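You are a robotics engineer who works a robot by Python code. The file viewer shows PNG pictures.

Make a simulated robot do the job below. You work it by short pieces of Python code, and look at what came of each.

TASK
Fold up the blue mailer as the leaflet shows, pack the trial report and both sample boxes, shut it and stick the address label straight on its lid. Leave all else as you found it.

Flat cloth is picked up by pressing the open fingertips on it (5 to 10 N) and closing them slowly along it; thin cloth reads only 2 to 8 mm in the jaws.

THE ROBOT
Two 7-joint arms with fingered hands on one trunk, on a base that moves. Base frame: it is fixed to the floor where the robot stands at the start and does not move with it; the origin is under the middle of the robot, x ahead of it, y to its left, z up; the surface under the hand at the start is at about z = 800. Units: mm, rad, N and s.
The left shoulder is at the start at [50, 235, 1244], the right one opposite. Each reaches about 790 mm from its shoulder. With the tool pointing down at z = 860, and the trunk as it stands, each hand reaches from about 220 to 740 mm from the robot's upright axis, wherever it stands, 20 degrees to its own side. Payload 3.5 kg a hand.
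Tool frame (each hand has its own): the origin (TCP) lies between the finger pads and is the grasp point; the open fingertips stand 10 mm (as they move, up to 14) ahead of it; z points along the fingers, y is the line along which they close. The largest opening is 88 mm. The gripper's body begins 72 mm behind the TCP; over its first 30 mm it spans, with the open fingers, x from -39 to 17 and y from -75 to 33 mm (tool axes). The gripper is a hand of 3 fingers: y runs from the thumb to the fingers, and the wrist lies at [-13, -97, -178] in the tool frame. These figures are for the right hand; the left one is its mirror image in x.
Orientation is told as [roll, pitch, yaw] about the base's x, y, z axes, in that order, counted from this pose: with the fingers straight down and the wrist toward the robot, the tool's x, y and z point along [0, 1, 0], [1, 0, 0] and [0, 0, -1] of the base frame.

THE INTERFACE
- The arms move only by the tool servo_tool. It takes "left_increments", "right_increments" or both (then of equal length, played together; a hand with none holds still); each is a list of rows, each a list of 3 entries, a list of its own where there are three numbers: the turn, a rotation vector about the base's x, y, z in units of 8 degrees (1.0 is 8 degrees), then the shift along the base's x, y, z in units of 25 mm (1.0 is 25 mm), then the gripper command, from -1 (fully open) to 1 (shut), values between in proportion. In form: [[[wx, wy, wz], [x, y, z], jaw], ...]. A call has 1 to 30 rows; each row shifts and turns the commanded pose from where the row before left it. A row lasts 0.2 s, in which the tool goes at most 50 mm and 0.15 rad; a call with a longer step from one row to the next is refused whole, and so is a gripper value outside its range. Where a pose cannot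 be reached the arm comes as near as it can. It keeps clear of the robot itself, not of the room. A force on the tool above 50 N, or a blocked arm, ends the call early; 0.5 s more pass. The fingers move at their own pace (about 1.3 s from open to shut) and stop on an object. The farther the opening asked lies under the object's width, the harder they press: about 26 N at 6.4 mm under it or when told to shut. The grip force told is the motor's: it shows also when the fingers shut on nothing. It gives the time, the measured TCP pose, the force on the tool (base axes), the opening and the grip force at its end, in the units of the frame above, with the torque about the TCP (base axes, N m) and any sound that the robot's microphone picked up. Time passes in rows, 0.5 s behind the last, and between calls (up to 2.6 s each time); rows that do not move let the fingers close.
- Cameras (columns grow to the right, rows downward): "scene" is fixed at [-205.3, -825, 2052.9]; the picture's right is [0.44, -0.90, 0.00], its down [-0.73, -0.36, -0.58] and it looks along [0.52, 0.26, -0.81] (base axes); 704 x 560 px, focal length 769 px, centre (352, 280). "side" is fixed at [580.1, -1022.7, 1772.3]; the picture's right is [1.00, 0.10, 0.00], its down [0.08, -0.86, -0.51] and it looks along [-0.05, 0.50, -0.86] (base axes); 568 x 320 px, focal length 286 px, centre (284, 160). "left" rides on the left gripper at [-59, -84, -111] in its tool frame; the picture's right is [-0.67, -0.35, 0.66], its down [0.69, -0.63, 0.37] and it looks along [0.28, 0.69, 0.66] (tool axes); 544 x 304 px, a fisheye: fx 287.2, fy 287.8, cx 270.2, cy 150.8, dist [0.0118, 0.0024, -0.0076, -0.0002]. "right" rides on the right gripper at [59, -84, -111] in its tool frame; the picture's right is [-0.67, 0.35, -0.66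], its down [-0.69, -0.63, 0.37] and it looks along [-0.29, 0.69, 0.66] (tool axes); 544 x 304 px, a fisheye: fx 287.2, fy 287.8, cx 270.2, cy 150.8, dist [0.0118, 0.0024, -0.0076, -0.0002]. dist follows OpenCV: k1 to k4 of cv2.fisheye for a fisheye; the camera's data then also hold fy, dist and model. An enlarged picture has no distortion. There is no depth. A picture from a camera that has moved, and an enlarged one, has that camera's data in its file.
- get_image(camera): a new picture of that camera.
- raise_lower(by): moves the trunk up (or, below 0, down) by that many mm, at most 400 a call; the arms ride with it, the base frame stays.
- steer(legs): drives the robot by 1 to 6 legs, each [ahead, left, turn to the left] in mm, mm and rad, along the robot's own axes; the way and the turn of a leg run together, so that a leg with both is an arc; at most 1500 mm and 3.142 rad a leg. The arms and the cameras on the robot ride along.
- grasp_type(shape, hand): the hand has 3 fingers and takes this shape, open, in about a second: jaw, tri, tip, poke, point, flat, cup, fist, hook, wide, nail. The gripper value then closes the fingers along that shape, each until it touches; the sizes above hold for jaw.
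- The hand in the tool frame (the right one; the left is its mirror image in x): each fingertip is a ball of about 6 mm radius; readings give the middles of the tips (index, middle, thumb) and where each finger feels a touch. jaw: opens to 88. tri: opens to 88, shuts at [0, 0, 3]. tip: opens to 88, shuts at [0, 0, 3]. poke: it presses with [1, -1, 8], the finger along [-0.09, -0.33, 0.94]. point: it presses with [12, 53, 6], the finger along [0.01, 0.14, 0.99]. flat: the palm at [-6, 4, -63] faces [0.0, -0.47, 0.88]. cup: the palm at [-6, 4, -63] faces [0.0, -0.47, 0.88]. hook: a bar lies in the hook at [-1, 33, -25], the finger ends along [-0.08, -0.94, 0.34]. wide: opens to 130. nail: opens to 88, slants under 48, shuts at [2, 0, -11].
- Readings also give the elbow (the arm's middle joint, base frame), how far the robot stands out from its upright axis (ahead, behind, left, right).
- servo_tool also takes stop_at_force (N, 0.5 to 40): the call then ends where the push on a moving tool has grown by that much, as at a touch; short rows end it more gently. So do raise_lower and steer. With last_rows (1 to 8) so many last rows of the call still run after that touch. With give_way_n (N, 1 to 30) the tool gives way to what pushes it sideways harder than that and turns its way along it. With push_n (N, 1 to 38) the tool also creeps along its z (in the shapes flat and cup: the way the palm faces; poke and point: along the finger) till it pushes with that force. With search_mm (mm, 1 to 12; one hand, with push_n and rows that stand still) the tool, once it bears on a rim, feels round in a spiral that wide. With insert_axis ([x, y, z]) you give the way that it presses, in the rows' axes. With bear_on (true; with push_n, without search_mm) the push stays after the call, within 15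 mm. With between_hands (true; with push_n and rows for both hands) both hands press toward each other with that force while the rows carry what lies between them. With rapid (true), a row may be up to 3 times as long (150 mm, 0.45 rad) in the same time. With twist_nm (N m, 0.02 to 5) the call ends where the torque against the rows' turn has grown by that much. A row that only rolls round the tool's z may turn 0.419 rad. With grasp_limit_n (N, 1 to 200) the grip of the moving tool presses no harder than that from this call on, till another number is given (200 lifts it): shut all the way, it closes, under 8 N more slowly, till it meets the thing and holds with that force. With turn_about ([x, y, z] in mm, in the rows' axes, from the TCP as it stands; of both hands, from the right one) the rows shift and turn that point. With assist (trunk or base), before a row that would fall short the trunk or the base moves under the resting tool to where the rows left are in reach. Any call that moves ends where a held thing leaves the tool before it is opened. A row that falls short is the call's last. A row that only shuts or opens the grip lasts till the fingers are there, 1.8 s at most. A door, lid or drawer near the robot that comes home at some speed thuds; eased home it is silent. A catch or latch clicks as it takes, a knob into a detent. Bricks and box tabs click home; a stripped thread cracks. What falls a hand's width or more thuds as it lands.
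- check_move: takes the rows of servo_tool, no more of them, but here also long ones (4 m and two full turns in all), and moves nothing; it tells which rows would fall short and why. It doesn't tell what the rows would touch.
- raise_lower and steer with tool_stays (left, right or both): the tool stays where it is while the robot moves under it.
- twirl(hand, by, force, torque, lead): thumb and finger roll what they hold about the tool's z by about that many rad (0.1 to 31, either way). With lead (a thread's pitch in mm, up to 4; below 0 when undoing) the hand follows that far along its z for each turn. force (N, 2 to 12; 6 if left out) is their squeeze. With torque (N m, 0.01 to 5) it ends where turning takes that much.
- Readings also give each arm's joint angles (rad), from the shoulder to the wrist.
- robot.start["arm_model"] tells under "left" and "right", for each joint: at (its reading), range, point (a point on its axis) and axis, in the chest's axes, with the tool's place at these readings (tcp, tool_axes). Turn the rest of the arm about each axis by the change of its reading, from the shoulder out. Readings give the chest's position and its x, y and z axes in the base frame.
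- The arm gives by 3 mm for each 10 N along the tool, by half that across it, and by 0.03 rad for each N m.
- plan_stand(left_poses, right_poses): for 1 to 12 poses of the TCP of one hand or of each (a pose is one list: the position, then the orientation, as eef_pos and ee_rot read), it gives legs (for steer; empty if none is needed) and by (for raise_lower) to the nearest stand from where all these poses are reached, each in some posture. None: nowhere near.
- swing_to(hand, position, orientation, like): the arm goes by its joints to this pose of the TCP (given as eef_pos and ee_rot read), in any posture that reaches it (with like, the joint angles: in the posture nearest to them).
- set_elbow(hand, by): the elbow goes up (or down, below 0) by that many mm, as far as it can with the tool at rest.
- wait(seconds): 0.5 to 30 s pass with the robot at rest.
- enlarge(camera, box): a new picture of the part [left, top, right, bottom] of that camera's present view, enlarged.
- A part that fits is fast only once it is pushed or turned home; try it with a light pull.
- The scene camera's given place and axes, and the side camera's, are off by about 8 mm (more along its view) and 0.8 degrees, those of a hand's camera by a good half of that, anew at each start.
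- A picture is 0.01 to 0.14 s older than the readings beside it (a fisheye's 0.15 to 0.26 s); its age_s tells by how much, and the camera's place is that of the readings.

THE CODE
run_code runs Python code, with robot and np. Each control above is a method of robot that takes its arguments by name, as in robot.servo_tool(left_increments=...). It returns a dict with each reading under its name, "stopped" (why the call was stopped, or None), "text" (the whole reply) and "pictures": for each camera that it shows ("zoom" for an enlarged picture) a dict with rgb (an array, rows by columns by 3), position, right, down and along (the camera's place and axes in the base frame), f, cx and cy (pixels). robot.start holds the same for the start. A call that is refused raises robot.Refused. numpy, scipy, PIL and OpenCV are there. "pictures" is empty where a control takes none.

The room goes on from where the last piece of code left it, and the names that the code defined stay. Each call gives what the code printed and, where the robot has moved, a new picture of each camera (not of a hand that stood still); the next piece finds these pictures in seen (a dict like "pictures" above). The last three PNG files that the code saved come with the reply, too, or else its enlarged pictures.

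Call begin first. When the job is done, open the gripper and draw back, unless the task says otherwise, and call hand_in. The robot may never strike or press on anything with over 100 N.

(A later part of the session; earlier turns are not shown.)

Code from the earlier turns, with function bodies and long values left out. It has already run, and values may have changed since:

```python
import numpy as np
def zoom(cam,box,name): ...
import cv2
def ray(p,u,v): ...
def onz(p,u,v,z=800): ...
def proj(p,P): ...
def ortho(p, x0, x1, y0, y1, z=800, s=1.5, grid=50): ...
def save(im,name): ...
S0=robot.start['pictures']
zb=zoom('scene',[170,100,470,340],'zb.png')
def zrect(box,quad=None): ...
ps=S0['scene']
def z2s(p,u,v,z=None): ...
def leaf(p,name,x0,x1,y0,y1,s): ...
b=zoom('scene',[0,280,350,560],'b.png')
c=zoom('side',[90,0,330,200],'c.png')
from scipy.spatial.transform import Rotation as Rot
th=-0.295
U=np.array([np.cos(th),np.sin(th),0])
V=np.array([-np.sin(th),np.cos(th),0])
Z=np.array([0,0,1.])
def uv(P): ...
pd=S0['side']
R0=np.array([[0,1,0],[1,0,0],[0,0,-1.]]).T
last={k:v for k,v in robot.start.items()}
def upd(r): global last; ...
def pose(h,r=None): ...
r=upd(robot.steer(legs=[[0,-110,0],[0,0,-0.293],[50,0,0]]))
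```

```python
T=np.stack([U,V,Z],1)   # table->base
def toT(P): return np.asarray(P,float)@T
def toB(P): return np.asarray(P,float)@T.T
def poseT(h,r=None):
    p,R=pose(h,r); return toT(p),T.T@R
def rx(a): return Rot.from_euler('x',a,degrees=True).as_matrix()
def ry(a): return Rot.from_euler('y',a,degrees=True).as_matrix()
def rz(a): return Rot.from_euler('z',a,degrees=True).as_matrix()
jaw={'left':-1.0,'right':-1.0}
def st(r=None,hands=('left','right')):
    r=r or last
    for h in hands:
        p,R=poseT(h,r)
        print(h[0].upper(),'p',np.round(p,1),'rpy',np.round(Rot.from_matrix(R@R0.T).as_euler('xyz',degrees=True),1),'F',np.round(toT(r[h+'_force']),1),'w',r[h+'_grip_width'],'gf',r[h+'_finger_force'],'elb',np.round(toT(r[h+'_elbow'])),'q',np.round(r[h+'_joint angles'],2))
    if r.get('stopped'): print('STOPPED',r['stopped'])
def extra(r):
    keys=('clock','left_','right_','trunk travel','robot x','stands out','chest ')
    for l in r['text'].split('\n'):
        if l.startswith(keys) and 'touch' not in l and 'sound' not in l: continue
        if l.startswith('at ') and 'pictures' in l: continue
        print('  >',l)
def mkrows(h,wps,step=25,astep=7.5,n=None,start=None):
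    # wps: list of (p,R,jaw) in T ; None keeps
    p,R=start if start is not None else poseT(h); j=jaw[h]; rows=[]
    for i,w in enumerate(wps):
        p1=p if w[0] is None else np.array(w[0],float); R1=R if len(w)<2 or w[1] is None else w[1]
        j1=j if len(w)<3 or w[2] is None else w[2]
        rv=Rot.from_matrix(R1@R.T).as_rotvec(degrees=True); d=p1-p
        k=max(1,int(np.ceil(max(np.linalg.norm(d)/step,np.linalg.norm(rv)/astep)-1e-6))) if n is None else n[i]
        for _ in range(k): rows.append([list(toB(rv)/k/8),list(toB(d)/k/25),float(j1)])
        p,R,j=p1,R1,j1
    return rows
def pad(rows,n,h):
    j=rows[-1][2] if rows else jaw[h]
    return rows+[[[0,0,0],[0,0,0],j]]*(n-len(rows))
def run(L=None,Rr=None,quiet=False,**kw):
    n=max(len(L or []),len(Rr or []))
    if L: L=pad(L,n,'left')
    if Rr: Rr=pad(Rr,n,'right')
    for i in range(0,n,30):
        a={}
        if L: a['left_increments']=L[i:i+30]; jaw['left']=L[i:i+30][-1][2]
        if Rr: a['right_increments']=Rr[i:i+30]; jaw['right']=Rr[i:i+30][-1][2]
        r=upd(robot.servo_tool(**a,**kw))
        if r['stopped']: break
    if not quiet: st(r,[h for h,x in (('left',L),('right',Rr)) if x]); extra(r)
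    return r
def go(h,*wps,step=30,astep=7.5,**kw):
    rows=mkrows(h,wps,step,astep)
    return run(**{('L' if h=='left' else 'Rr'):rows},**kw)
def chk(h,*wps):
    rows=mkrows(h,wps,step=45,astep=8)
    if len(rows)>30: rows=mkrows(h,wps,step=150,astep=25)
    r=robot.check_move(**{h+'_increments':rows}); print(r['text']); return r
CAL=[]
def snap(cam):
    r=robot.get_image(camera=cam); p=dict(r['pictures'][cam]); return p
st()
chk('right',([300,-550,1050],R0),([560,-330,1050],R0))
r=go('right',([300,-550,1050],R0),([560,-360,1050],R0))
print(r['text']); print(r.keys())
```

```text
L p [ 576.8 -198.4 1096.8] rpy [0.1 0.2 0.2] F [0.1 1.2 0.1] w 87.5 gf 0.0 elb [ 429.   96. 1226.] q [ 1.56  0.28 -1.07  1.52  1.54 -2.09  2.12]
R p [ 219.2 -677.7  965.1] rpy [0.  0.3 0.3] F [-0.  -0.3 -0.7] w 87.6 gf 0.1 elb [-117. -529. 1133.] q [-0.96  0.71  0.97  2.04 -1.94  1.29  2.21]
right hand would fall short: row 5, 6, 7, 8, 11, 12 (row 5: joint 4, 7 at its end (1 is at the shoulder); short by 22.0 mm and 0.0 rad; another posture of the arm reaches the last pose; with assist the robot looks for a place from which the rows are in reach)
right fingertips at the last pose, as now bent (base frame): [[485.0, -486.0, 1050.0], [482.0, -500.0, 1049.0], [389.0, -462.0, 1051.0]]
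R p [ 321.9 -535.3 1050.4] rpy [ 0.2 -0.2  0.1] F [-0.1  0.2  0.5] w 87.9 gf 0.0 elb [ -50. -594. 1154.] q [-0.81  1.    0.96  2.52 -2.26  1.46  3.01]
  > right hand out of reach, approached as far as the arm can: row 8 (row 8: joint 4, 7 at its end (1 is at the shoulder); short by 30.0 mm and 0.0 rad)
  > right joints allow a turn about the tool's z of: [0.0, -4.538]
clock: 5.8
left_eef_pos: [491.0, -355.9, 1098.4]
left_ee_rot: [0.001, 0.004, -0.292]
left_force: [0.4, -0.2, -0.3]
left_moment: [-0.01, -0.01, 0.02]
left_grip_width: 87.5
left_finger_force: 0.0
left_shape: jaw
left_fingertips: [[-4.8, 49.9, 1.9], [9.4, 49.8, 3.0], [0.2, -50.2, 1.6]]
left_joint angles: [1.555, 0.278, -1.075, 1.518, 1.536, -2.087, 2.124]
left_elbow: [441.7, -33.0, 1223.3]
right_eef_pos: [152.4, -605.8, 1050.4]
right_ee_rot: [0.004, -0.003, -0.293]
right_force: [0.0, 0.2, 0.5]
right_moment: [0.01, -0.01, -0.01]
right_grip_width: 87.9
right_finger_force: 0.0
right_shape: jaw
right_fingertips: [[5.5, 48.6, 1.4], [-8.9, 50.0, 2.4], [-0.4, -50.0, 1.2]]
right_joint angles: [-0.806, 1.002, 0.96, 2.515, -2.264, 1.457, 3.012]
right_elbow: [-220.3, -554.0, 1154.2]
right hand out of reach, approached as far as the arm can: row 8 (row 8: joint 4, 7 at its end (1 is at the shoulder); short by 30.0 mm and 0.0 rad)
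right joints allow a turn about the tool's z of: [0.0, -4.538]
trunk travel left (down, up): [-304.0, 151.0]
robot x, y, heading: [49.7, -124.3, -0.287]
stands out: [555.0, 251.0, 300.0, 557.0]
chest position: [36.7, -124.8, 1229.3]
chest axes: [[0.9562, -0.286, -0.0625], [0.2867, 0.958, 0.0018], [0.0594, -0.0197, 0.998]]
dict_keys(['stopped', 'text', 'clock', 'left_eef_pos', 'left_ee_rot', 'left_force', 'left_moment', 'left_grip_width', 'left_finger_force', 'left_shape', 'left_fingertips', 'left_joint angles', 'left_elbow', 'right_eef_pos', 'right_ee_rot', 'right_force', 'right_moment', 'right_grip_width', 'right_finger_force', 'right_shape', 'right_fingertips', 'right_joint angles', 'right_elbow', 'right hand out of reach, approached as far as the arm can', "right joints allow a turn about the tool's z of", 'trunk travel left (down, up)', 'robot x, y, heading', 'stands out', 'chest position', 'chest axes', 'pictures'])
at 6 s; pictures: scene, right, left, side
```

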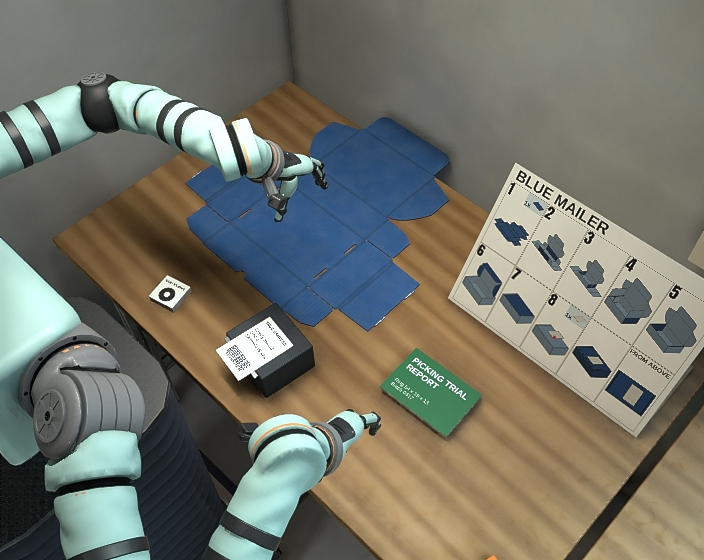

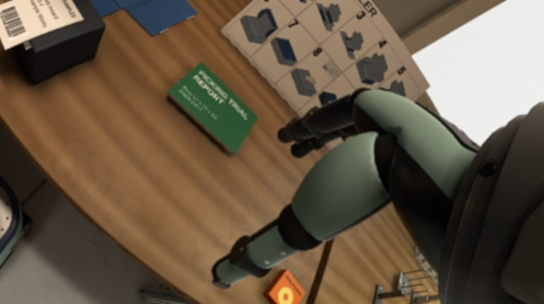

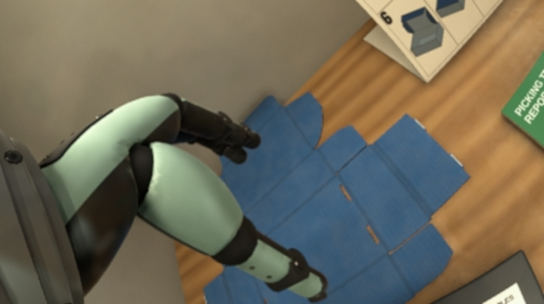

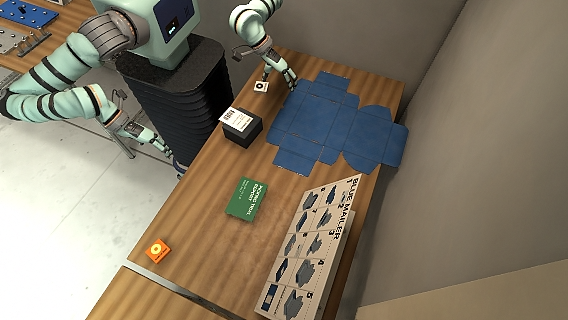

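```python
from scipy.optimize import least_squares
AM=robot.start['arm_model']
def rod(a,t):
    K=np.array([[0,-a[2],a[1]],[a[2],0,-a[0]],[-a[1],a[0],0]]); return np.eye(3)+np.sin(t)*K+(1-np.cos(t))*K@K
_M={h:dict(at=np.array(AM[h]['at']),pt=np.array(AM[h]['point']),ax=np.array(AM[h]['axis'])/np.linalg.norm(AM[h]['axis'],axis=1)[:,None],tcp=np.array(AM[h]['tcp']),Rt=np.array(AM[h]['tool_axes']).T,rng=np.array(AM[h]['range'])) for h in ('left','right')}
def chest(r=None):
    r=r or last
    return toT(r['chest position']), T.T@np.array(r['chest axes']).T
def fk(h,q,ch=None,full=False):
    m=_M[h]; c,C=ch or chest(); R=C.copy(); t=c.copy(); pts=[];axs=[]
    for i in range(7):
        pts.append(R@m['pt'][i]+t); axs.append(R@m['ax'][i])
        Ri=rod(m['ax'][i],q[i]-m['at'][i]); t=t+R@(m['pt'][i]-Ri@m['pt'][i]); R=R@Ri
    if full: return R@m['tcp']+t,R@m['Rt'],np.array(pts),np.array(axs)
    return R@m['tcp']+t,R@m['Rt']
def ik(h,p,R,q0,ch=None,it=60,center=0.0):
    m=_M[h]; q=np.array(q0,float); lo,hi=m['rng'][:,0]+.03,m['rng'][:,1]-.03
    for k in range(it):
        pp,RR,pts,axs=fk(h,q,ch,True)
        e=np.r_[(p-pp)/300,Rot.from_matrix(R@RR.T).as_rotvec()]
        if np.linalg.norm(e)<1e-3: break
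        J=np.vstack([np.cross(axs,pp-pts).T/300,axs.T]); w=np.ones(7)
        for _ in range(2):
            Jw=J*w; dq=w*(Jw.T@np.linalg.solve(Jw@Jw.T+1e-3*np.eye(6),e))
            w=w*~(((q<=lo+1e-6)&(dq<0))|((q>=hi-1e-6)&(dq>0)))
        dq*=min(1,0.4/max(1e-9,abs(dq).max())); q=np.clip(q+dq,lo,hi)
    return q,np.linalg.norm(e)
def sols(h,p,R,n=40,ch=None,seed=0):
    m=_M[h]; rs=np.random.RandomState(seed); out=[]
    for i in range(n):
        q,e=ik(h,np.array(p,float),R,rs.uniform(m['rng'][:,0],m['rng'][:,1]),ch)
        if e<3e-3:
            mg=np.minimum(q-m['rng'][:,0],m['rng'][:,1]-q).min(); out.append((mg,q,fk(h,q,ch,True)[2]))
    out.sort(key=lambda a:-a[0]); return out
for h in ('left','right'):
    p,R,pts,_=fk(h,last[h+'_joint angles'],full=True); print(p,poseT(h)[0]); print(np.round(pts))
for s in sols('right',[620,-330,950],R0)[:25]: print(round(s[0],2),np.round(s[1],2),np.round(s[2][3]))
```

```text
[ 572.23864797 -195.00834837 1099.99097944] [ 573.26416454 -197.77261604 1098.4       ]
[[ 109.   67. 1228.]
 [ 130.  128. 1245.]
 [ 220.  127. 1238.]
 [ 430.   97. 1226.]
 [ 464.    8. 1241.]
 [ 475. -183. 1278.]
 [ 508. -182. 1234.]]
[ 319.31917029 -532.37263853 1053.29217981] [ 321.94684769 -535.32198466 1050.4       ]
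[[ 111. -279. 1228.]
 [  97. -345. 1235.]
 [  46. -415. 1209.]
 [ -50. -596. 1153.]
 [  43. -598. 1176.]
 [ 222. -546. 1231.]
 [ 255. -546. 1187.]]
0.72 [ 0.72  0.83 -0.63  1.79  1.07 -1.58  1.29] [ 311. -532. 1084.]
0.71 [ 1.1   1.08 -1.22  1.81  1.12 -1.24  1.52] [ 340. -555. 1190.]
0.7 [ 1.12  1.09 -1.24  1.81  1.12 -1.23  1.53] [ 341. -555. 1193.]
0.47 [ 0.54  0.07  0.12  1.78  0.66 -1.94  0.67] [ 281. -354.  973.]
0.36 [0.54 0.04 0.15 1.78 2.5  1.94 2.51] [ 281. -344.  973.]
0.35 [ 0.56 -0.06  0.24  1.78  0.55 -1.94  0.53] [ 281. -318.  975.]
0.29 [0.53 0.12 0.08 1.78 2.57 1.94 2.6 ] [ 281. -366.  974.]
0.29 [ 0.58 -0.12  0.3   1.78  0.49 -1.93  0.46] [ 282. -301.  977.]
0.26 [ 0.58 -0.14  0.32  1.78  0.47 -1.92  0.43] [ 282. -294.  979.]
0.26 [ 1.87  0.95 -2.31  1.8  -2.54  0.66 -1.47] [ 385. -479. 1339.]
0.25 [ 1.88  0.95 -2.31  1.8   0.94 -0.66  2.01] [ 385. -479. 1340.]
0.13 [ 0.64 -0.27  0.47  1.79  0.33 -1.88  0.27] [ 285. -256.  991.]
0.11 [ 0.65 -0.29  0.49  1.79  0.32 -1.87  0.25] [ 286. -252.  993.]
0.11 [ 0.65 -0.29  0.5   1.79  0.32 -1.87  0.24] [ 286. -252.  994.]
0.03 [ 2.01 -0.37  2.53  1.79  2.08  0.98  1.42] [ 365. -147. 1267.]
0.03 [ 2.01 -0.37  2.53  1.79  2.08  0.98  1.42] [ 365. -147. 1267.]
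0.03 [ 2.   -0.37  2.53  1.79  2.08  0.98  1.42] [ 365. -147. 1266.]
0.03 [ 2.01 -0.37  2.54  1.79 -0.54 -0.98 -1.2 ] [ 365. -147. 1267.]
0.03 [ 0.9   0.99 -0.92  1.8  -2.83  1.4  -2.52] [ 326. -552. 1139.]
0.03 [ 0.9   0.99 -0.92  1.8  -2.83  1.4  -2.52] [ 326. -552. 1139.]
0.03 [ 0.9   0.99 -0.92  1.8  -2.83  1.4  -2.52] [ 326. -552. 1139.]
0.03 [ 0.9   0.99 -0.92  1.8  -2.83  1.4  -2.52] [ 326. -552. 1139.]
0.03 [ 0.9   0.99 -0.92  1.8  -2.83  1.4  -2.52] [ 326. -552. 1139.]
0.03 [ 0.9   0.99 -0.92  1.8  -2.83  1.4  -2.52] [ 326. -552. 1139.]
at 6 s; pictures: none, as the robot has not moved
```

```python
def rpyB(R): return list(Rot.from_matrix(T@R@R0.T).as_euler('xyz'))
def swing(h,p,R,like=None):
    kw={} if like is None else {'like':[float(x) for x in like]}
    r=upd(robot.swing_to(hand=h,position=[float(x) for x in toB(p)],orientation=rpyB(R),**kw)); st(r,[h]); extra(r); return r
p=np.array([500,-560,1040.])
q,e=ik('right',p,R0,[0.9,0.95,-0.9,1.8,1.1,-1.4,1.4]); print(q,e)
q0=np.array(last['right_joint angles'])
for t in np.linspace(0,1,9):
    pp,RR,pts,_=fk('right',q0+(q-q0)*t,full=True); print(np.round(pp),np.round(pts[3]))
r=swing('right',p,R0,q)
```

```text
[ 0.38269139  1.95049646 -0.64275296  2.00913985  1.59374562 -0.63987081
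  0.74781046] 5.136783813607564e-05
[ 319. -532. 1053.] [ -50. -596. 1153.]
[ 351. -438. 1062.] [  -5. -618. 1152.]
[ 373. -369. 1096.] [  39. -633. 1160.]
[ 406. -333. 1134.] [  78. -643. 1177.]
[ 456. -330. 1153.] [ 111. -648. 1201.]
[ 511. -358. 1141.] [ 135. -648. 1231.]
[ 548. -415. 1104.] [ 149. -645. 1264.]
[ 545. -490. 1063.] [ 152. -638. 1299.]
[ 500. -560. 1040.] [ 145. -630. 1331.]
R p [ 500.9 -560.4 1038.9] rpy [0.  0.2 0.1] F [-0.4  0.3  0.5] w 88.0 gf 0.0 elb [ 144. -627. 1340.] q [ 0.25  1.98 -0.51  2.02  1.61 -0.62  0.75]
at 10 s; pictures: scene, right, side
```

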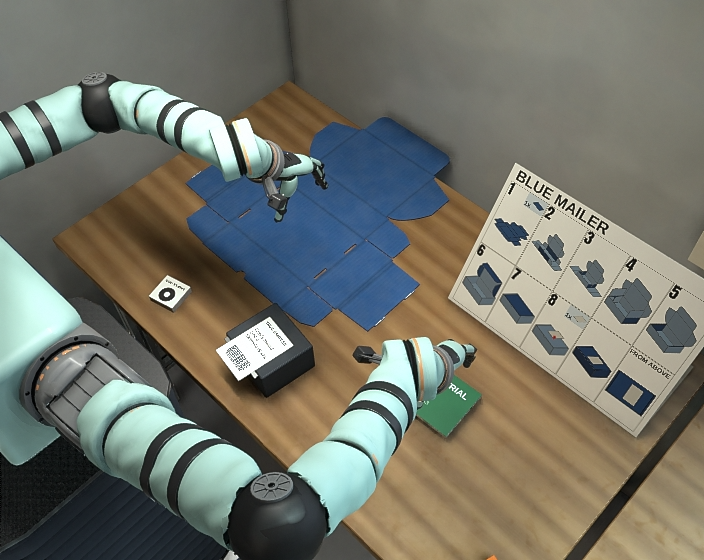

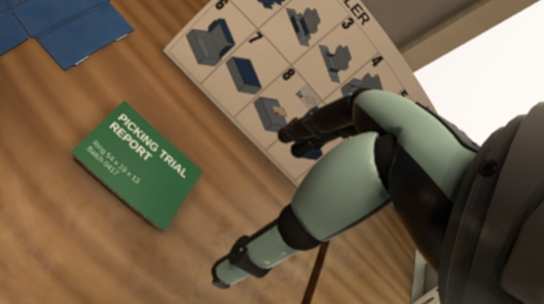

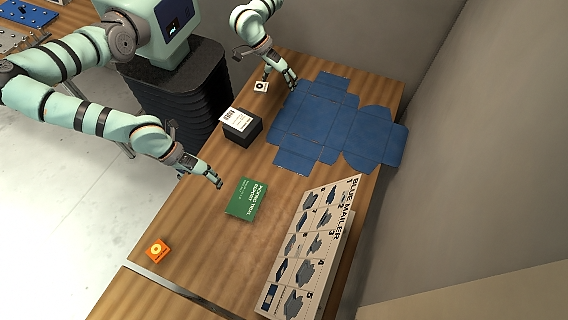

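```python
def cal(h):
    robot.wait(seconds=0.5); r=robot.get_image(camera=h); upd(r); p=dict(r['pictures'][h]); p['hand']=h; p['pose']=pose(h); CAL.append(p); return p
ZS=zoom('scene',[170,100,470,340],'zb.png')
cal('left')
for P,R in [([560,0,1050],R0),([620,60,980],rz(-25)@R0),([600,20,1000],rz(-55)@R0),([600,-30,960],rz(-20)@ry(15)@R0)]:
    go('left',(P,R)); cal('left')
go('left',([520,60,1100],R0))
for P,R in [([560,-380,1050],R0),([600,-300,1000],rz(25)@R0),([620,-230,980],rz(55)@R0),([580,-200,950],rz(20)@ry(15)@R0)]:
    go('right',(P,R)); cal('right')
save(np.vstack([np.hstack([CAL[i]['rgb'] for i in (1,2)]),np.hstack([CAL[i]['rgb'] for i in (3,4)]),np.hstack([CAL[i]['rgb'] for i in (5,6)]),np.hstack([CAL[i]['rgb'] for i in (7,8)])]),'a.png')
```

```text
L p [5.5980e+02 2.0000e-01 1.0524e+03] rpy [ 0.1 -0.1  0.2] F [ 0.2 -0.6 -0.6] w 87.5 gf 0.1 elb [ 381.  290. 1183.] q [ 1.2   0.86 -0.98  2.07  1.46 -1.97  1.97]
  > left joints allow a turn about the tool's z of: [2.618, -0.698]
L p [619.7  60.3 980. ] rpy [  0.1  -0.1 -25.2] F [-0.5 -0.1 -0.3] w 87.7 gf 0.1 elb [ 339.  324. 1134.] q [ 0.95  0.93 -0.84  1.78  1.31 -1.31  0.9 ]
  > left joints allow a turn about the tool's z of: [2.269, -1.396]
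L p [600.2  20.8 998.9] rpy [ -0.1  -0.1 -55.2] F [ 0.6 -0.   0.3] w 87.4 gf 0.1 elb [ 354.  314. 1145.] q [ 1.    0.89 -0.82  1.71  1.68 -1.27  0.27]
  > left joints allow a turn about the tool's z of: [1.745, -1.745]
L p [600.1 -30.4 959.2] rpy [  0.3  15.1 -19.9] F [-0.  -0.3 -0.1] w 87.4 gf 0.0 elb [ 402.  244. 1158.] q [ 1.21  0.67 -1.09  1.59  1.5  -1.58  1.24]
  > left joints allow a turn about the tool's z of: [1.745, -1.92]
L p [ 533.    42.5 1073.3] rpy [-0.1  2.4 -3.6] F [-0.  -0.2 -0.5] w 87.9 gf 0.0 elb [ 352.  337. 1232.] q [ 1.28  1.1  -1.03  2.19  1.58 -1.78  1.85]
STOPPED stopped in row 7 (left hand): the arm was blocked; the commanded pose is now the measured one
  > left joints allow a turn about the tool's z of: [2.269, -1.745]
  > the left forearm leant on something, up to 27 N
  > stops so far: 1
  > stopped in row 7 (left hand): the arm was blocked; the commanded pose is now the measured one
R p [ 558.3 -381.5 1049.4] rpy [0.  0.2 0.1] F [-0.3 -0.5  0.9] w 88.0 gf 0.1 elb [ 274. -606. 1194.] q [ 0.83  1.3  -0.65  2.13  1.44 -1.59  1.46]
  > right joints allow a turn about the tool's z of: [1.047, -2.094]
  > stops so far: 1
R p [ 600.3 -297.8  999.7] rpy [ 0.3 -0.2 24.6] F [ 0.1 -0.4  0.4] w 88.0 gf 0.0 elb [ 319. -559. 1141.] q [ 0.87  1.01 -0.73  1.9   1.37 -1.38  0.92]
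  > right joints allow a turn about the tool's z of: [1.396, -2.094]
  > stops so far: 1
R p [ 617.6 -230.2  981. ] rpy [-0.2 -0.1 55.2] F [ 0.3 -0.   0. ] w 88.0 gf 0.1 elb [ 358. -509. 1124.] q [ 0.96  0.81 -0.77  1.62  1.63 -1.3   0.22]
  > right joints allow a turn about the tool's z of: [1.92, -1.745]
  > stops so far: 1
R p [ 581.8 -201.4  948.9] rpy [-0.2 14.7 19.9] F [ 0.2 -0.7  0.2] w 88.0 gf 0.0 elb [ 388. -472. 1137.] q [ 1.1   0.72 -1.01  1.7   1.46 -1.64  1.27]
  > right joints allow a turn about the tool's z of: [1.92, -1.92]
  > the left forearm leant on something, up to 4 N
  > stops so far: 1
at 30 s; pictures: scene, right, left, side, zb.png, a.png
```

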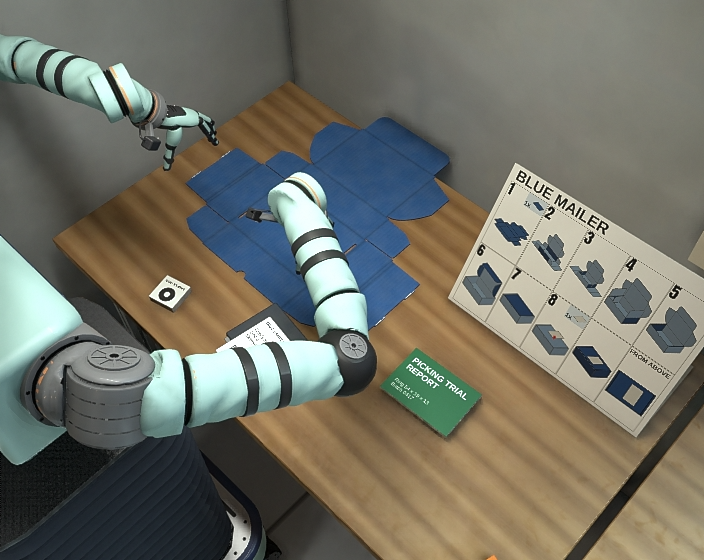

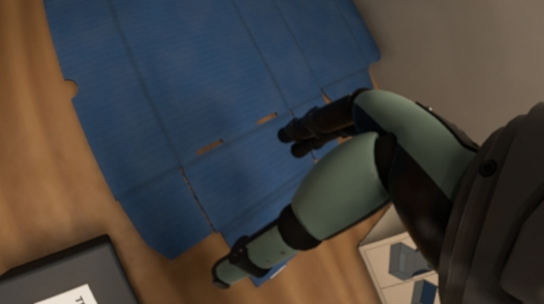

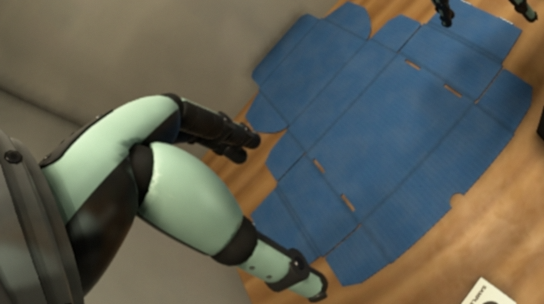

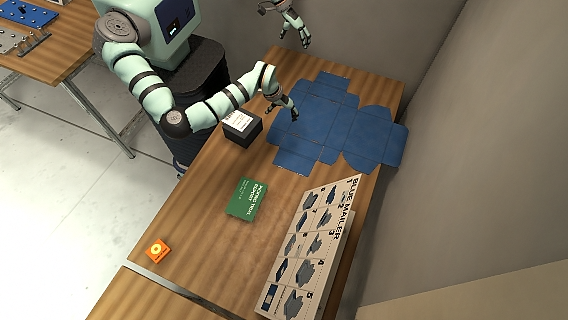

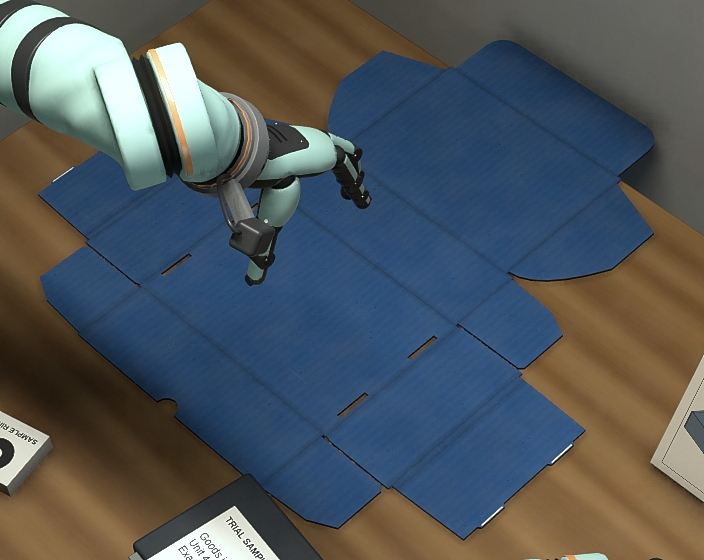

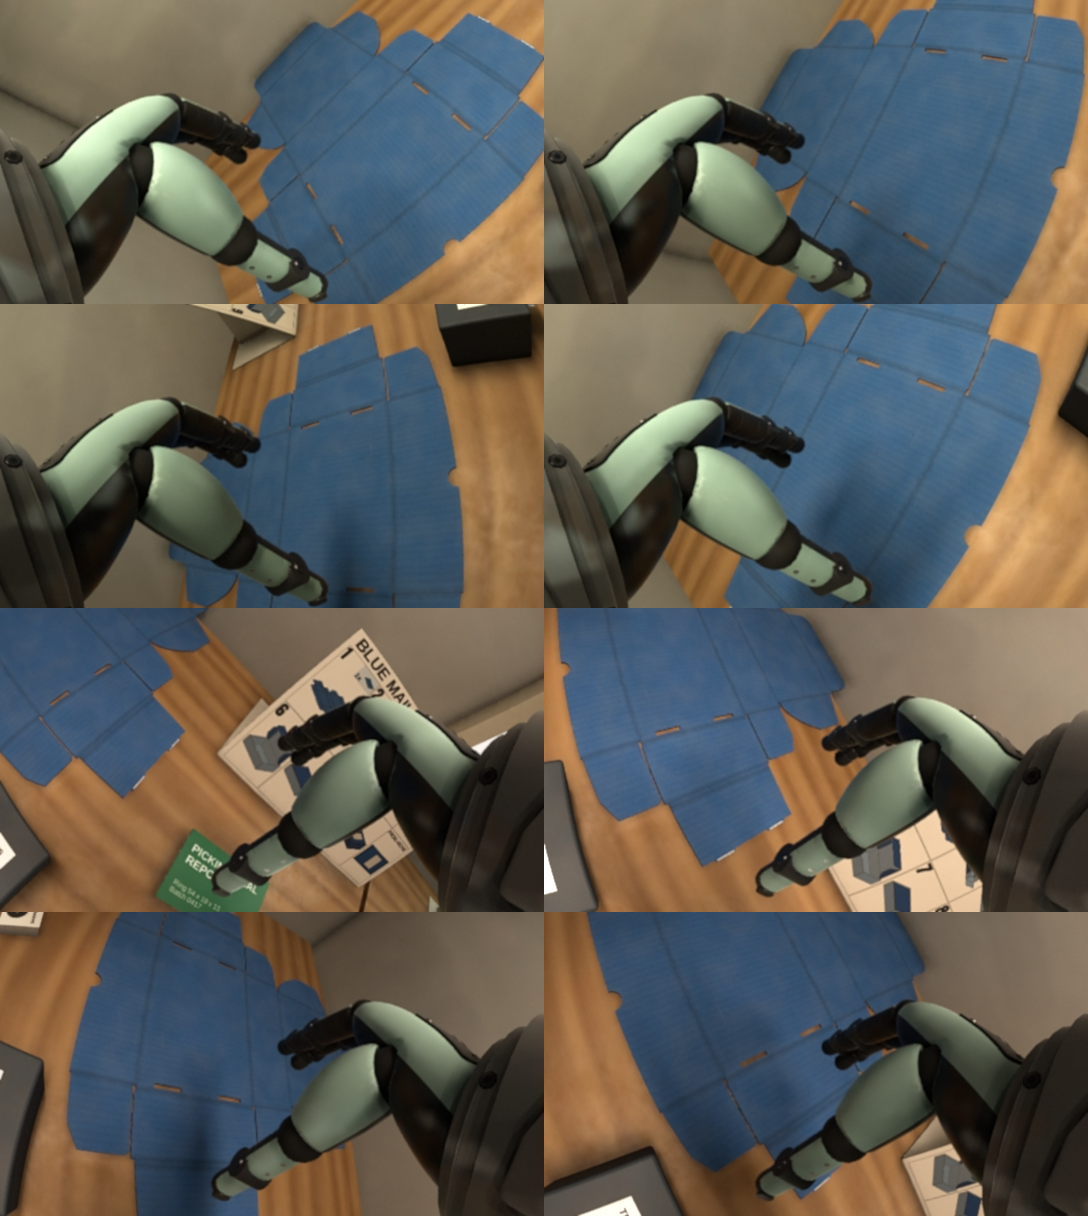

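```python
go('right',([560,-380,1020],R0))
go('left',([580,-40,1040],R0))
r=upd(robot.set_elbow(hand='left',by=-80)); st(r); extra(r)
```

```text
R p [ 558.7 -381.1 1020.6] rpy [0.1 0.7 0.1] F [-0.5 -0.6  0.2] w 88.0 gf 0.0 elb [ 275. -609. 1193.] q [ 0.83  1.31 -0.76  2.12  1.35 -1.48  1.46]
  > right joints allow a turn about the tool's z of: [1.047, -2.269]
  > the left forearm leant on something, up to 17 N
  > stops so far: 1
L p [ 579.4  -40.8 1040.3] rpy [ 0.1 -0.1 -0.2] F [-0.7  0.6  0. ] w 87.9 gf 0.0 elb [ 407.  254. 1206.] q [ 1.35  0.76 -1.15  1.93  1.42 -1.84  1.99]
  > left joints allow a turn about the tool's z of: [2.618, -1.571]
  > stops so far: 1
L p [ 579.7  -40.6 1040.7] rpy [-0.2  0.1 -0.2] F [ 0.  -0.1  0.4] w 87.9 gf 0.0 elb [ 393.  230. 1129.] q [ 1.1   0.6  -0.82  1.92  1.38 -2.15  1.91]
R p [ 559.  -381.2 1020.8] rpy [0.1 0.7 0.1] F [-0.3 -0.2 -0.2] w 88.0 gf 0.2 elb [ 275. -609. 1193.] q [ 0.83  1.31 -0.76  2.12  1.35 -1.48  1.46]
  > stops so far: 1
at 34 s; pictures: scene, right, left, side
```

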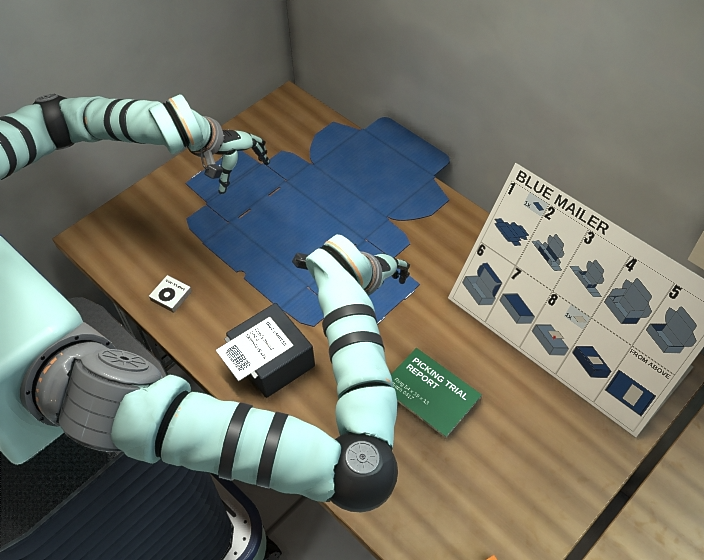

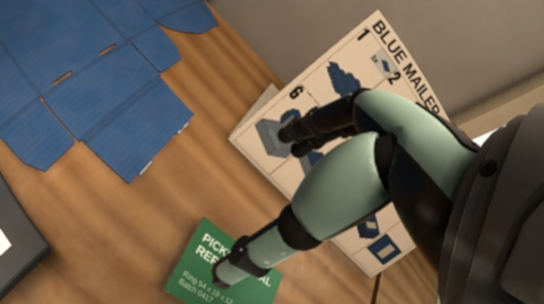

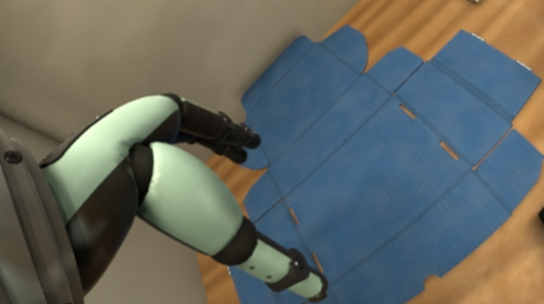

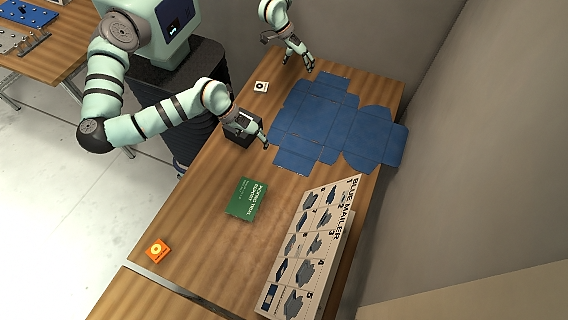

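```python
def camT(p):
    q=dict(p)
    for k in ('position','right','down','along'): q[k]=toT(p[k])
    return q
zside=camT(robot.enlarge(camera='side',box=[255,60,425,185])['pictures']['zoom'])
zbT=camT(zb)
save(ortho(zbT,500,1130,-390,230,z=802,s=1.8),'a.png')
save(ortho(zside,480,1110,-340,280,z=802,s=1.8),'b.png')
save(np.hstack([ortho(camT(CAL[1]),480,1110,-360,260,z=802,s=1.0),ortho(camT(CAL[6]),480,1110,-360,260,z=802,s=1.0)]),'c.png')
```

```text
at 34 s; pictures: a.png, b.png, c.png
```

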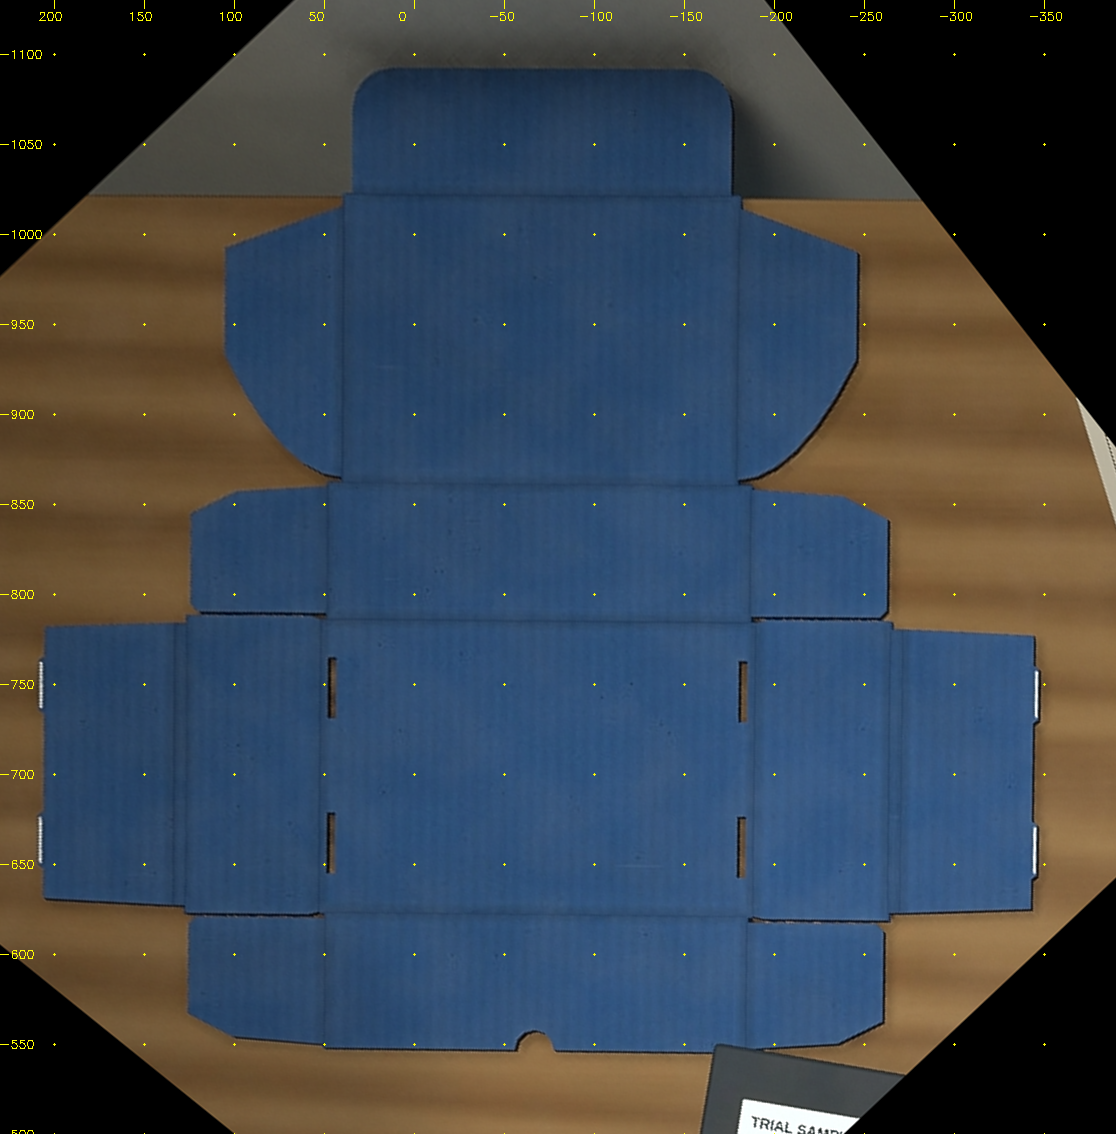

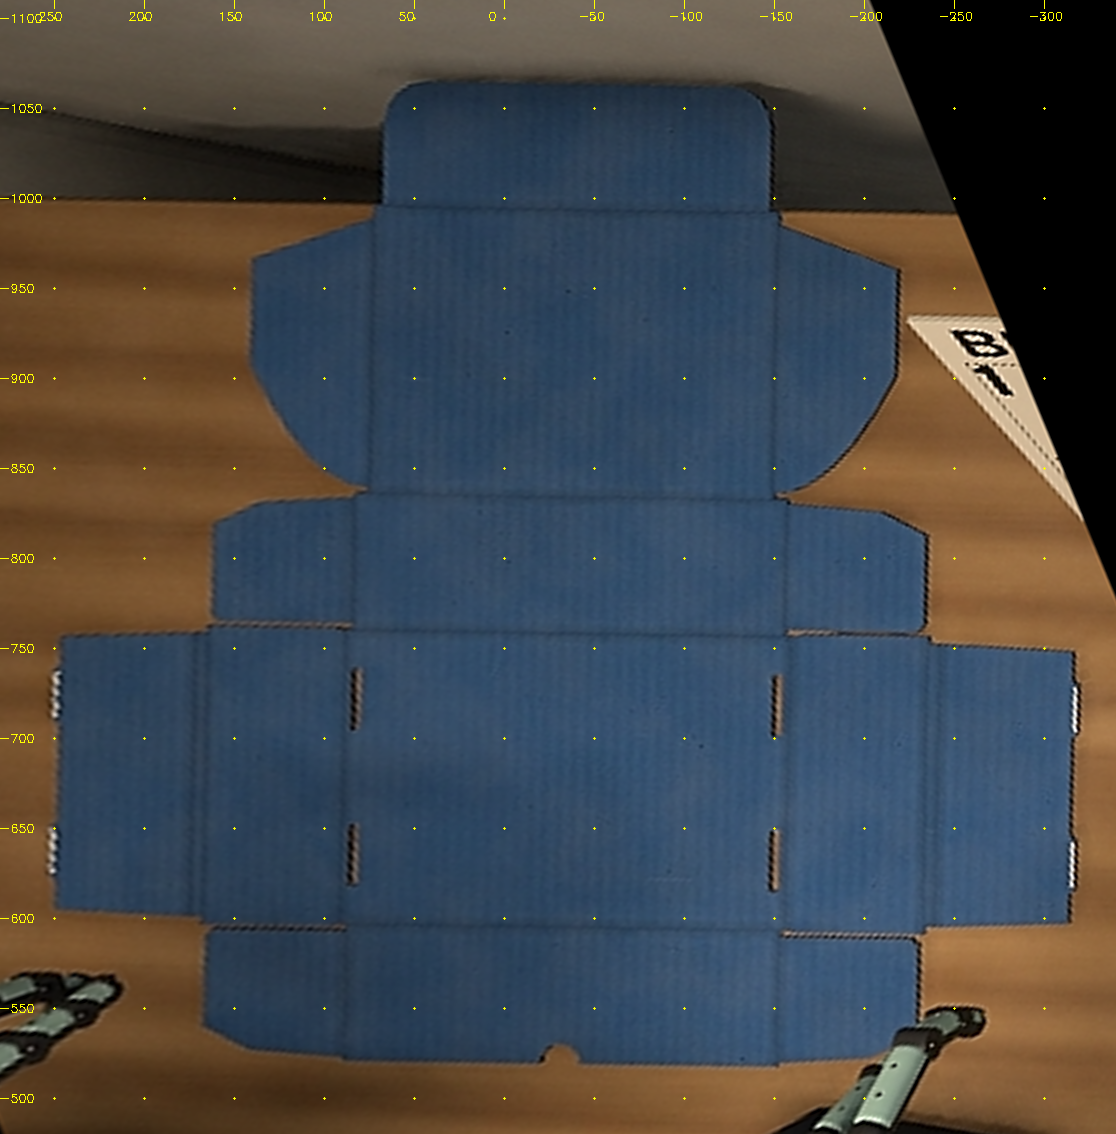

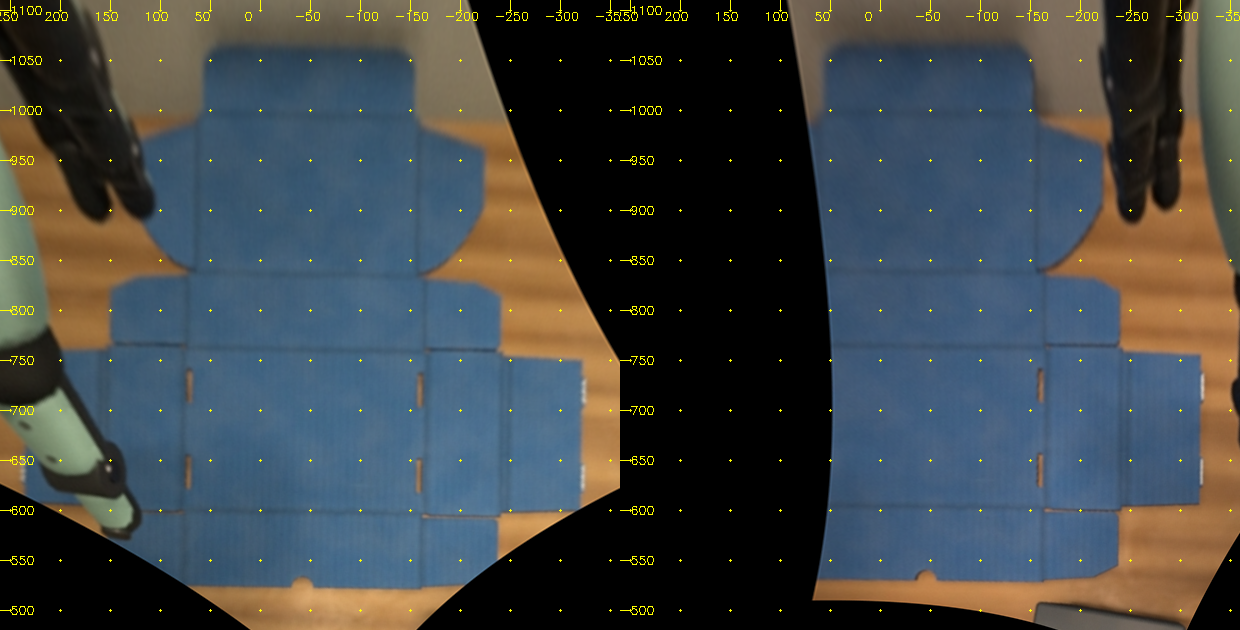

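```python
FE=np.array([(748,46),(662,46),(746,-182.5),(659.5,-182),(555,-67),(776,-345),(624,-343),(631,206),(783,205),(989,-246),(993,104),(862,-184),(864,44),(841,-263),(845,124),(568,126),(563,-261),(619,-263),(624,126),(785,-264),(789,125)])
def patch(p,c,half,z=802,s=2):
    im=ortho(p,c[0]-half,c[0]+half,c[1]-half,c[1]+half,z=z,s=s,grid=0).astype(np.float32)+1
    return (im[...,0]-im[...,2])/(im.sum(-1)+20), im
def match(p,off,half=16,sr=14):
    out={}
    for i,f in enumerate(FE):
        t,_=patch(zbT,f,half); t=cv2.GaussianBlur(t,(0,0),2.0)
        c=f+off; s,im=patch(p,c,half+sr)
        px=proj(p,[c[0],c[1],802]); H,W=p['rgb'].shape[:2]
        if not(8<px[0]<W-8 and 8<px[1]<H-8): continue
        m=cv2.matchTemplate(s,t,cv2.TM_CCOEFF_NORMED); _,mx,_,(x,y)=cv2.minMaxLoc(m)
        if mx<0.86 or min(x,y)<1 or max(x,y)>m.shape[0]-2: continue
        dx=0.5*(m[y,x-1]-m[y,x+1])/(m[y,x-1]-2*m[y,x]+m[y,x+1]); dy=0.5*(m[y-1,x]-m[y+1,x])/(m[y-1,x]-2*m[y,x]+m[y+1,x])
        P=[c[0]+sr-(y+dy)/2,c[1]+sr-(x+dx)/2,802]
        out[i]=proj(p,P)
    return out
views=[('scene',zbT,{i:proj(zbT,[*f,802]) for i,f in enumerate(FE)}),('side',zside,match(zside,np.array([-27,35])))]
for p in CAL: views.append((p['hand'],camT(p),match(camT(p),np.array([-23,23]))))
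for k in ('left','right'):
    p=camT(seen[k]); views.append((k,p,match(p,np.array([-23,23]))))
print([(v[0],len(v[2])) for v in views])
def adj(p,d):
    A=np.stack([p['right'],p['down'],p['along']],1); A2=A@Rot.from_rotvec(d[3:]/1000).as_matrix()
    q=dict(p); q['position']=p['position']+A@d[:3]; q['right'],q['down'],q['along']=A2.T; return q
names=['scene','side','left','right']
def res(x):
    r=[]; F=np.c_[x[25:].reshape(-1,2),np.full(len(FE),x[24])]
    for n,p,ob in views:
        d=x[6*names.index(n):][:6]; q=adj(p,d); idx=list(ob)
        if not idx: continue
        e=proj(q,F[idx])-np.array([ob[i] for i in idx]); r+=list(e.ravel()/(0.8 if n in('left','right') else 1.0))
    for k,n in enumerate(names):
        s=(6,10) if k<2 else (3,5); r+=list(x[6*k:6*k+3]/s[0])+list(x[6*k+3:6*k+6]/s[1])
    return np.array(r)
x0=np.r_[np.zeros(24),802,(FE+[-23,23]).ravel()]
so=least_squares(res,x0,loss='soft_l1'); x=so.x
print(np.round(x[:24].reshape(4,6),1),x[24]); print(np.round(x[25:].reshape(-1,2),1)); print(np.std(so.fun),np.median(abs(so.fun)))
```

```text
[('scene', 21), ('side', 20), ('left', 12), ('left', 15), ('left', 13), ('left', 11), ('left', 8), ('right', 10), ('right', 11), ('right', 13), ('right', 7), ('left', 12), ('right', 10)]
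[[ -6.7   0.    3.7  -1.6 -17.7   6.5]
 [  1.2  -4.9   3.2  -9.6  -3.7  -3.5]
 [  1.4   1.9  -3.7   4.   -0.8  -5. ]
 [  0.6   1.7  -9.6  -2.   -1.6   0. ]] 805.76143081625
[[ 721.    67.4]
 [ 635.3   67.8]
 [ 717.6 -162.3]
 [ 632.5 -161.6]
 [ 529.8  -45.8]
 [ 747.1 -324.1]
 [ 597.6 -322.4]
 [ 605.   228.9]
 [ 755.4  226.3]
 [ 957.4 -225.6]
 [ 962.2  123.4]
 [ 832.4 -163.5]
 [ 835.5   65.1]
 [ 812.1 -242.5]
 [ 816.3  144.2]
 [ 542.3  148.5]
 [ 537.6 -240.2]
 [ 592.8 -242.1]
 [ 598.   148.2]
 [ 756.  -243.2]
 [ 761.2  146.4]]
1.0450701753132812 0.3201989570885999
at 34 s; pictures: none, as the robot has not moved
```

```python
DC={n:x[6*k:6*k+6].copy() for k,n in enumerate(names)}
def cam(name,p): return adj(camT(p),DC[name])
RAW={'scene':camT(S0['scene']),'side':camT(S0['side'])}
def zoomat(camname,P,half,name=None):
    # enlarge around table-frame point P ; half = half-size in mm
    if camname in RAW: p0=adj(RAW[camname],DC[camname])
    else: p0=cam(camname,snap(camname))
    c=proj(p0,P); d=np.linalg.norm(np.array(P)-p0['position']); hp=half/d*p0['f']
    H,W=p0['rgb'].shape[:2]; hx=min(hp*W/H,W/2); hy=min(hp,H/2)
    cx=np.clip(c[0],hx,W-hx); cy=np.clip(c[1],hy,H-hy)
    p=robot.enlarge(camera=camname,box=[int(cx-hx),int(cy-hy),int(cx+hx),int(cy+hy)])['pictures']['zoom']
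    if camname in RAW: q=cam(camname,p)
    else:
        q=camT(p); pr=camT(snap(camname)); A=np.stack([pr['right'],pr['down'],pr['along']],1); A2=np.stack([p0['right'],p0['down'],p0['along']],1); M=A2@A.T
        for k in ('right','down','along'): q[k]=M@q[k]
        q['position']=p0['position']
    if name: save(p['rgb'],name)
    return q
def shape(h,s):
    r=upd(robot.grasp_type(shape=s,hand=h)); jaw[h]=-1.0; print(h,s,r[h+'_fingertips'],r[h+'_grip_width']); extra(r); return r
def grip(h,j,n=1,**kw):
    return run(**{('L' if h=='left' else 'Rr'):[[[0,0,0],[0,0,0],float(j)]]*n},**kw)
ims=[];ims2=[]
for s,j in (('nail',0.0),('nail',1),('point',-1),('poke',-1),('flat',-1),('hook',-1)):
    shape('right',s)
    if j>-1: grip('right',j); print(last['right_fingertips'])
    P=poseT('right')[0]+[0,0,35]
    ims.append(zoomat('side',P,90)['rgb']); ims2.append(snap('right')['rgb'])
save(np.vstack([np.hstack(ims[i:i+2]) for i in (0,2,4)]),'a.png')
save(np.vstack([np.hstack(ims2[i:i+2]) for i in (0,2,4)]),'b.png')
```

```text
right nail [[1.4, 50.0, 1.4], [-8.6, -3.3, -35.0], [-0.4, -50.0, 1.2]] 87.9
  > stops so far: 1
R p [ 559.  -381.2 1020.7] rpy [0.1 0.7 0.1] F [0.4 0.2 0. ] w 44.2 gf 0.1 elb [ 275. -609. 1193.] q [ 0.83  1.31 -0.76  2.12  1.35 -1.48  1.46]
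  > right joints allow a turn about the tool's z of: [1.047, -2.269]
  > stops so far: 1
[[0.4, 28.1, -10.7], [-8.3, -2.9, -39.6], [1.3, -28.3, -12.5]]
right nail [[0.2, 46.7, 2.2], [-6.9, -2.7, -40.9], [0.6, -49.5, 2.1]] 79.0
  > stops so far: 1
R p [ 559.  -381.2 1020.7] rpy [0.1 0.7 0.1] F [0.6 0.9 0.8] w 0.0 gf 23.8 elb [ 275. -609. 1193.] q [ 0.83  1.31 -0.76  2.12  1.35 -1.48  1.46]
  > right joints allow a turn about the tool's z of: [1.047, -2.269]
  > stops so far: 1
[[2.4, 2.7, -9.5], [-6.9, -2.7, -40.9], [2.5, -6.2, -11.0]]
right point [[12.2, 56.2, -1.6], [-7.6, -7.1, -42.5], [16.6, 29.0, -23.9]] 0.0
  > stops so far: 1
right poke [[1.4, 4.1, 4.5], [-8.5, -3.1, -37.5], [10.5, 2.2, -32.5]] 0.0
  > stops so far: 1
right flat [[8.5, 76.9, -16.6], [-9.2, 82.4, -10.1], [34.7, 44.9, -38.2]] 0.0
  > stops so far: 1
right hook [[6.8, 28.3, -13.3], [-9.1, 32.9, -6.9], [40.6, 42.0, -34.9]] 40.0
  > stops so far: 1
at 46 s; pictures: scene, right, side, a.png, b.png
```

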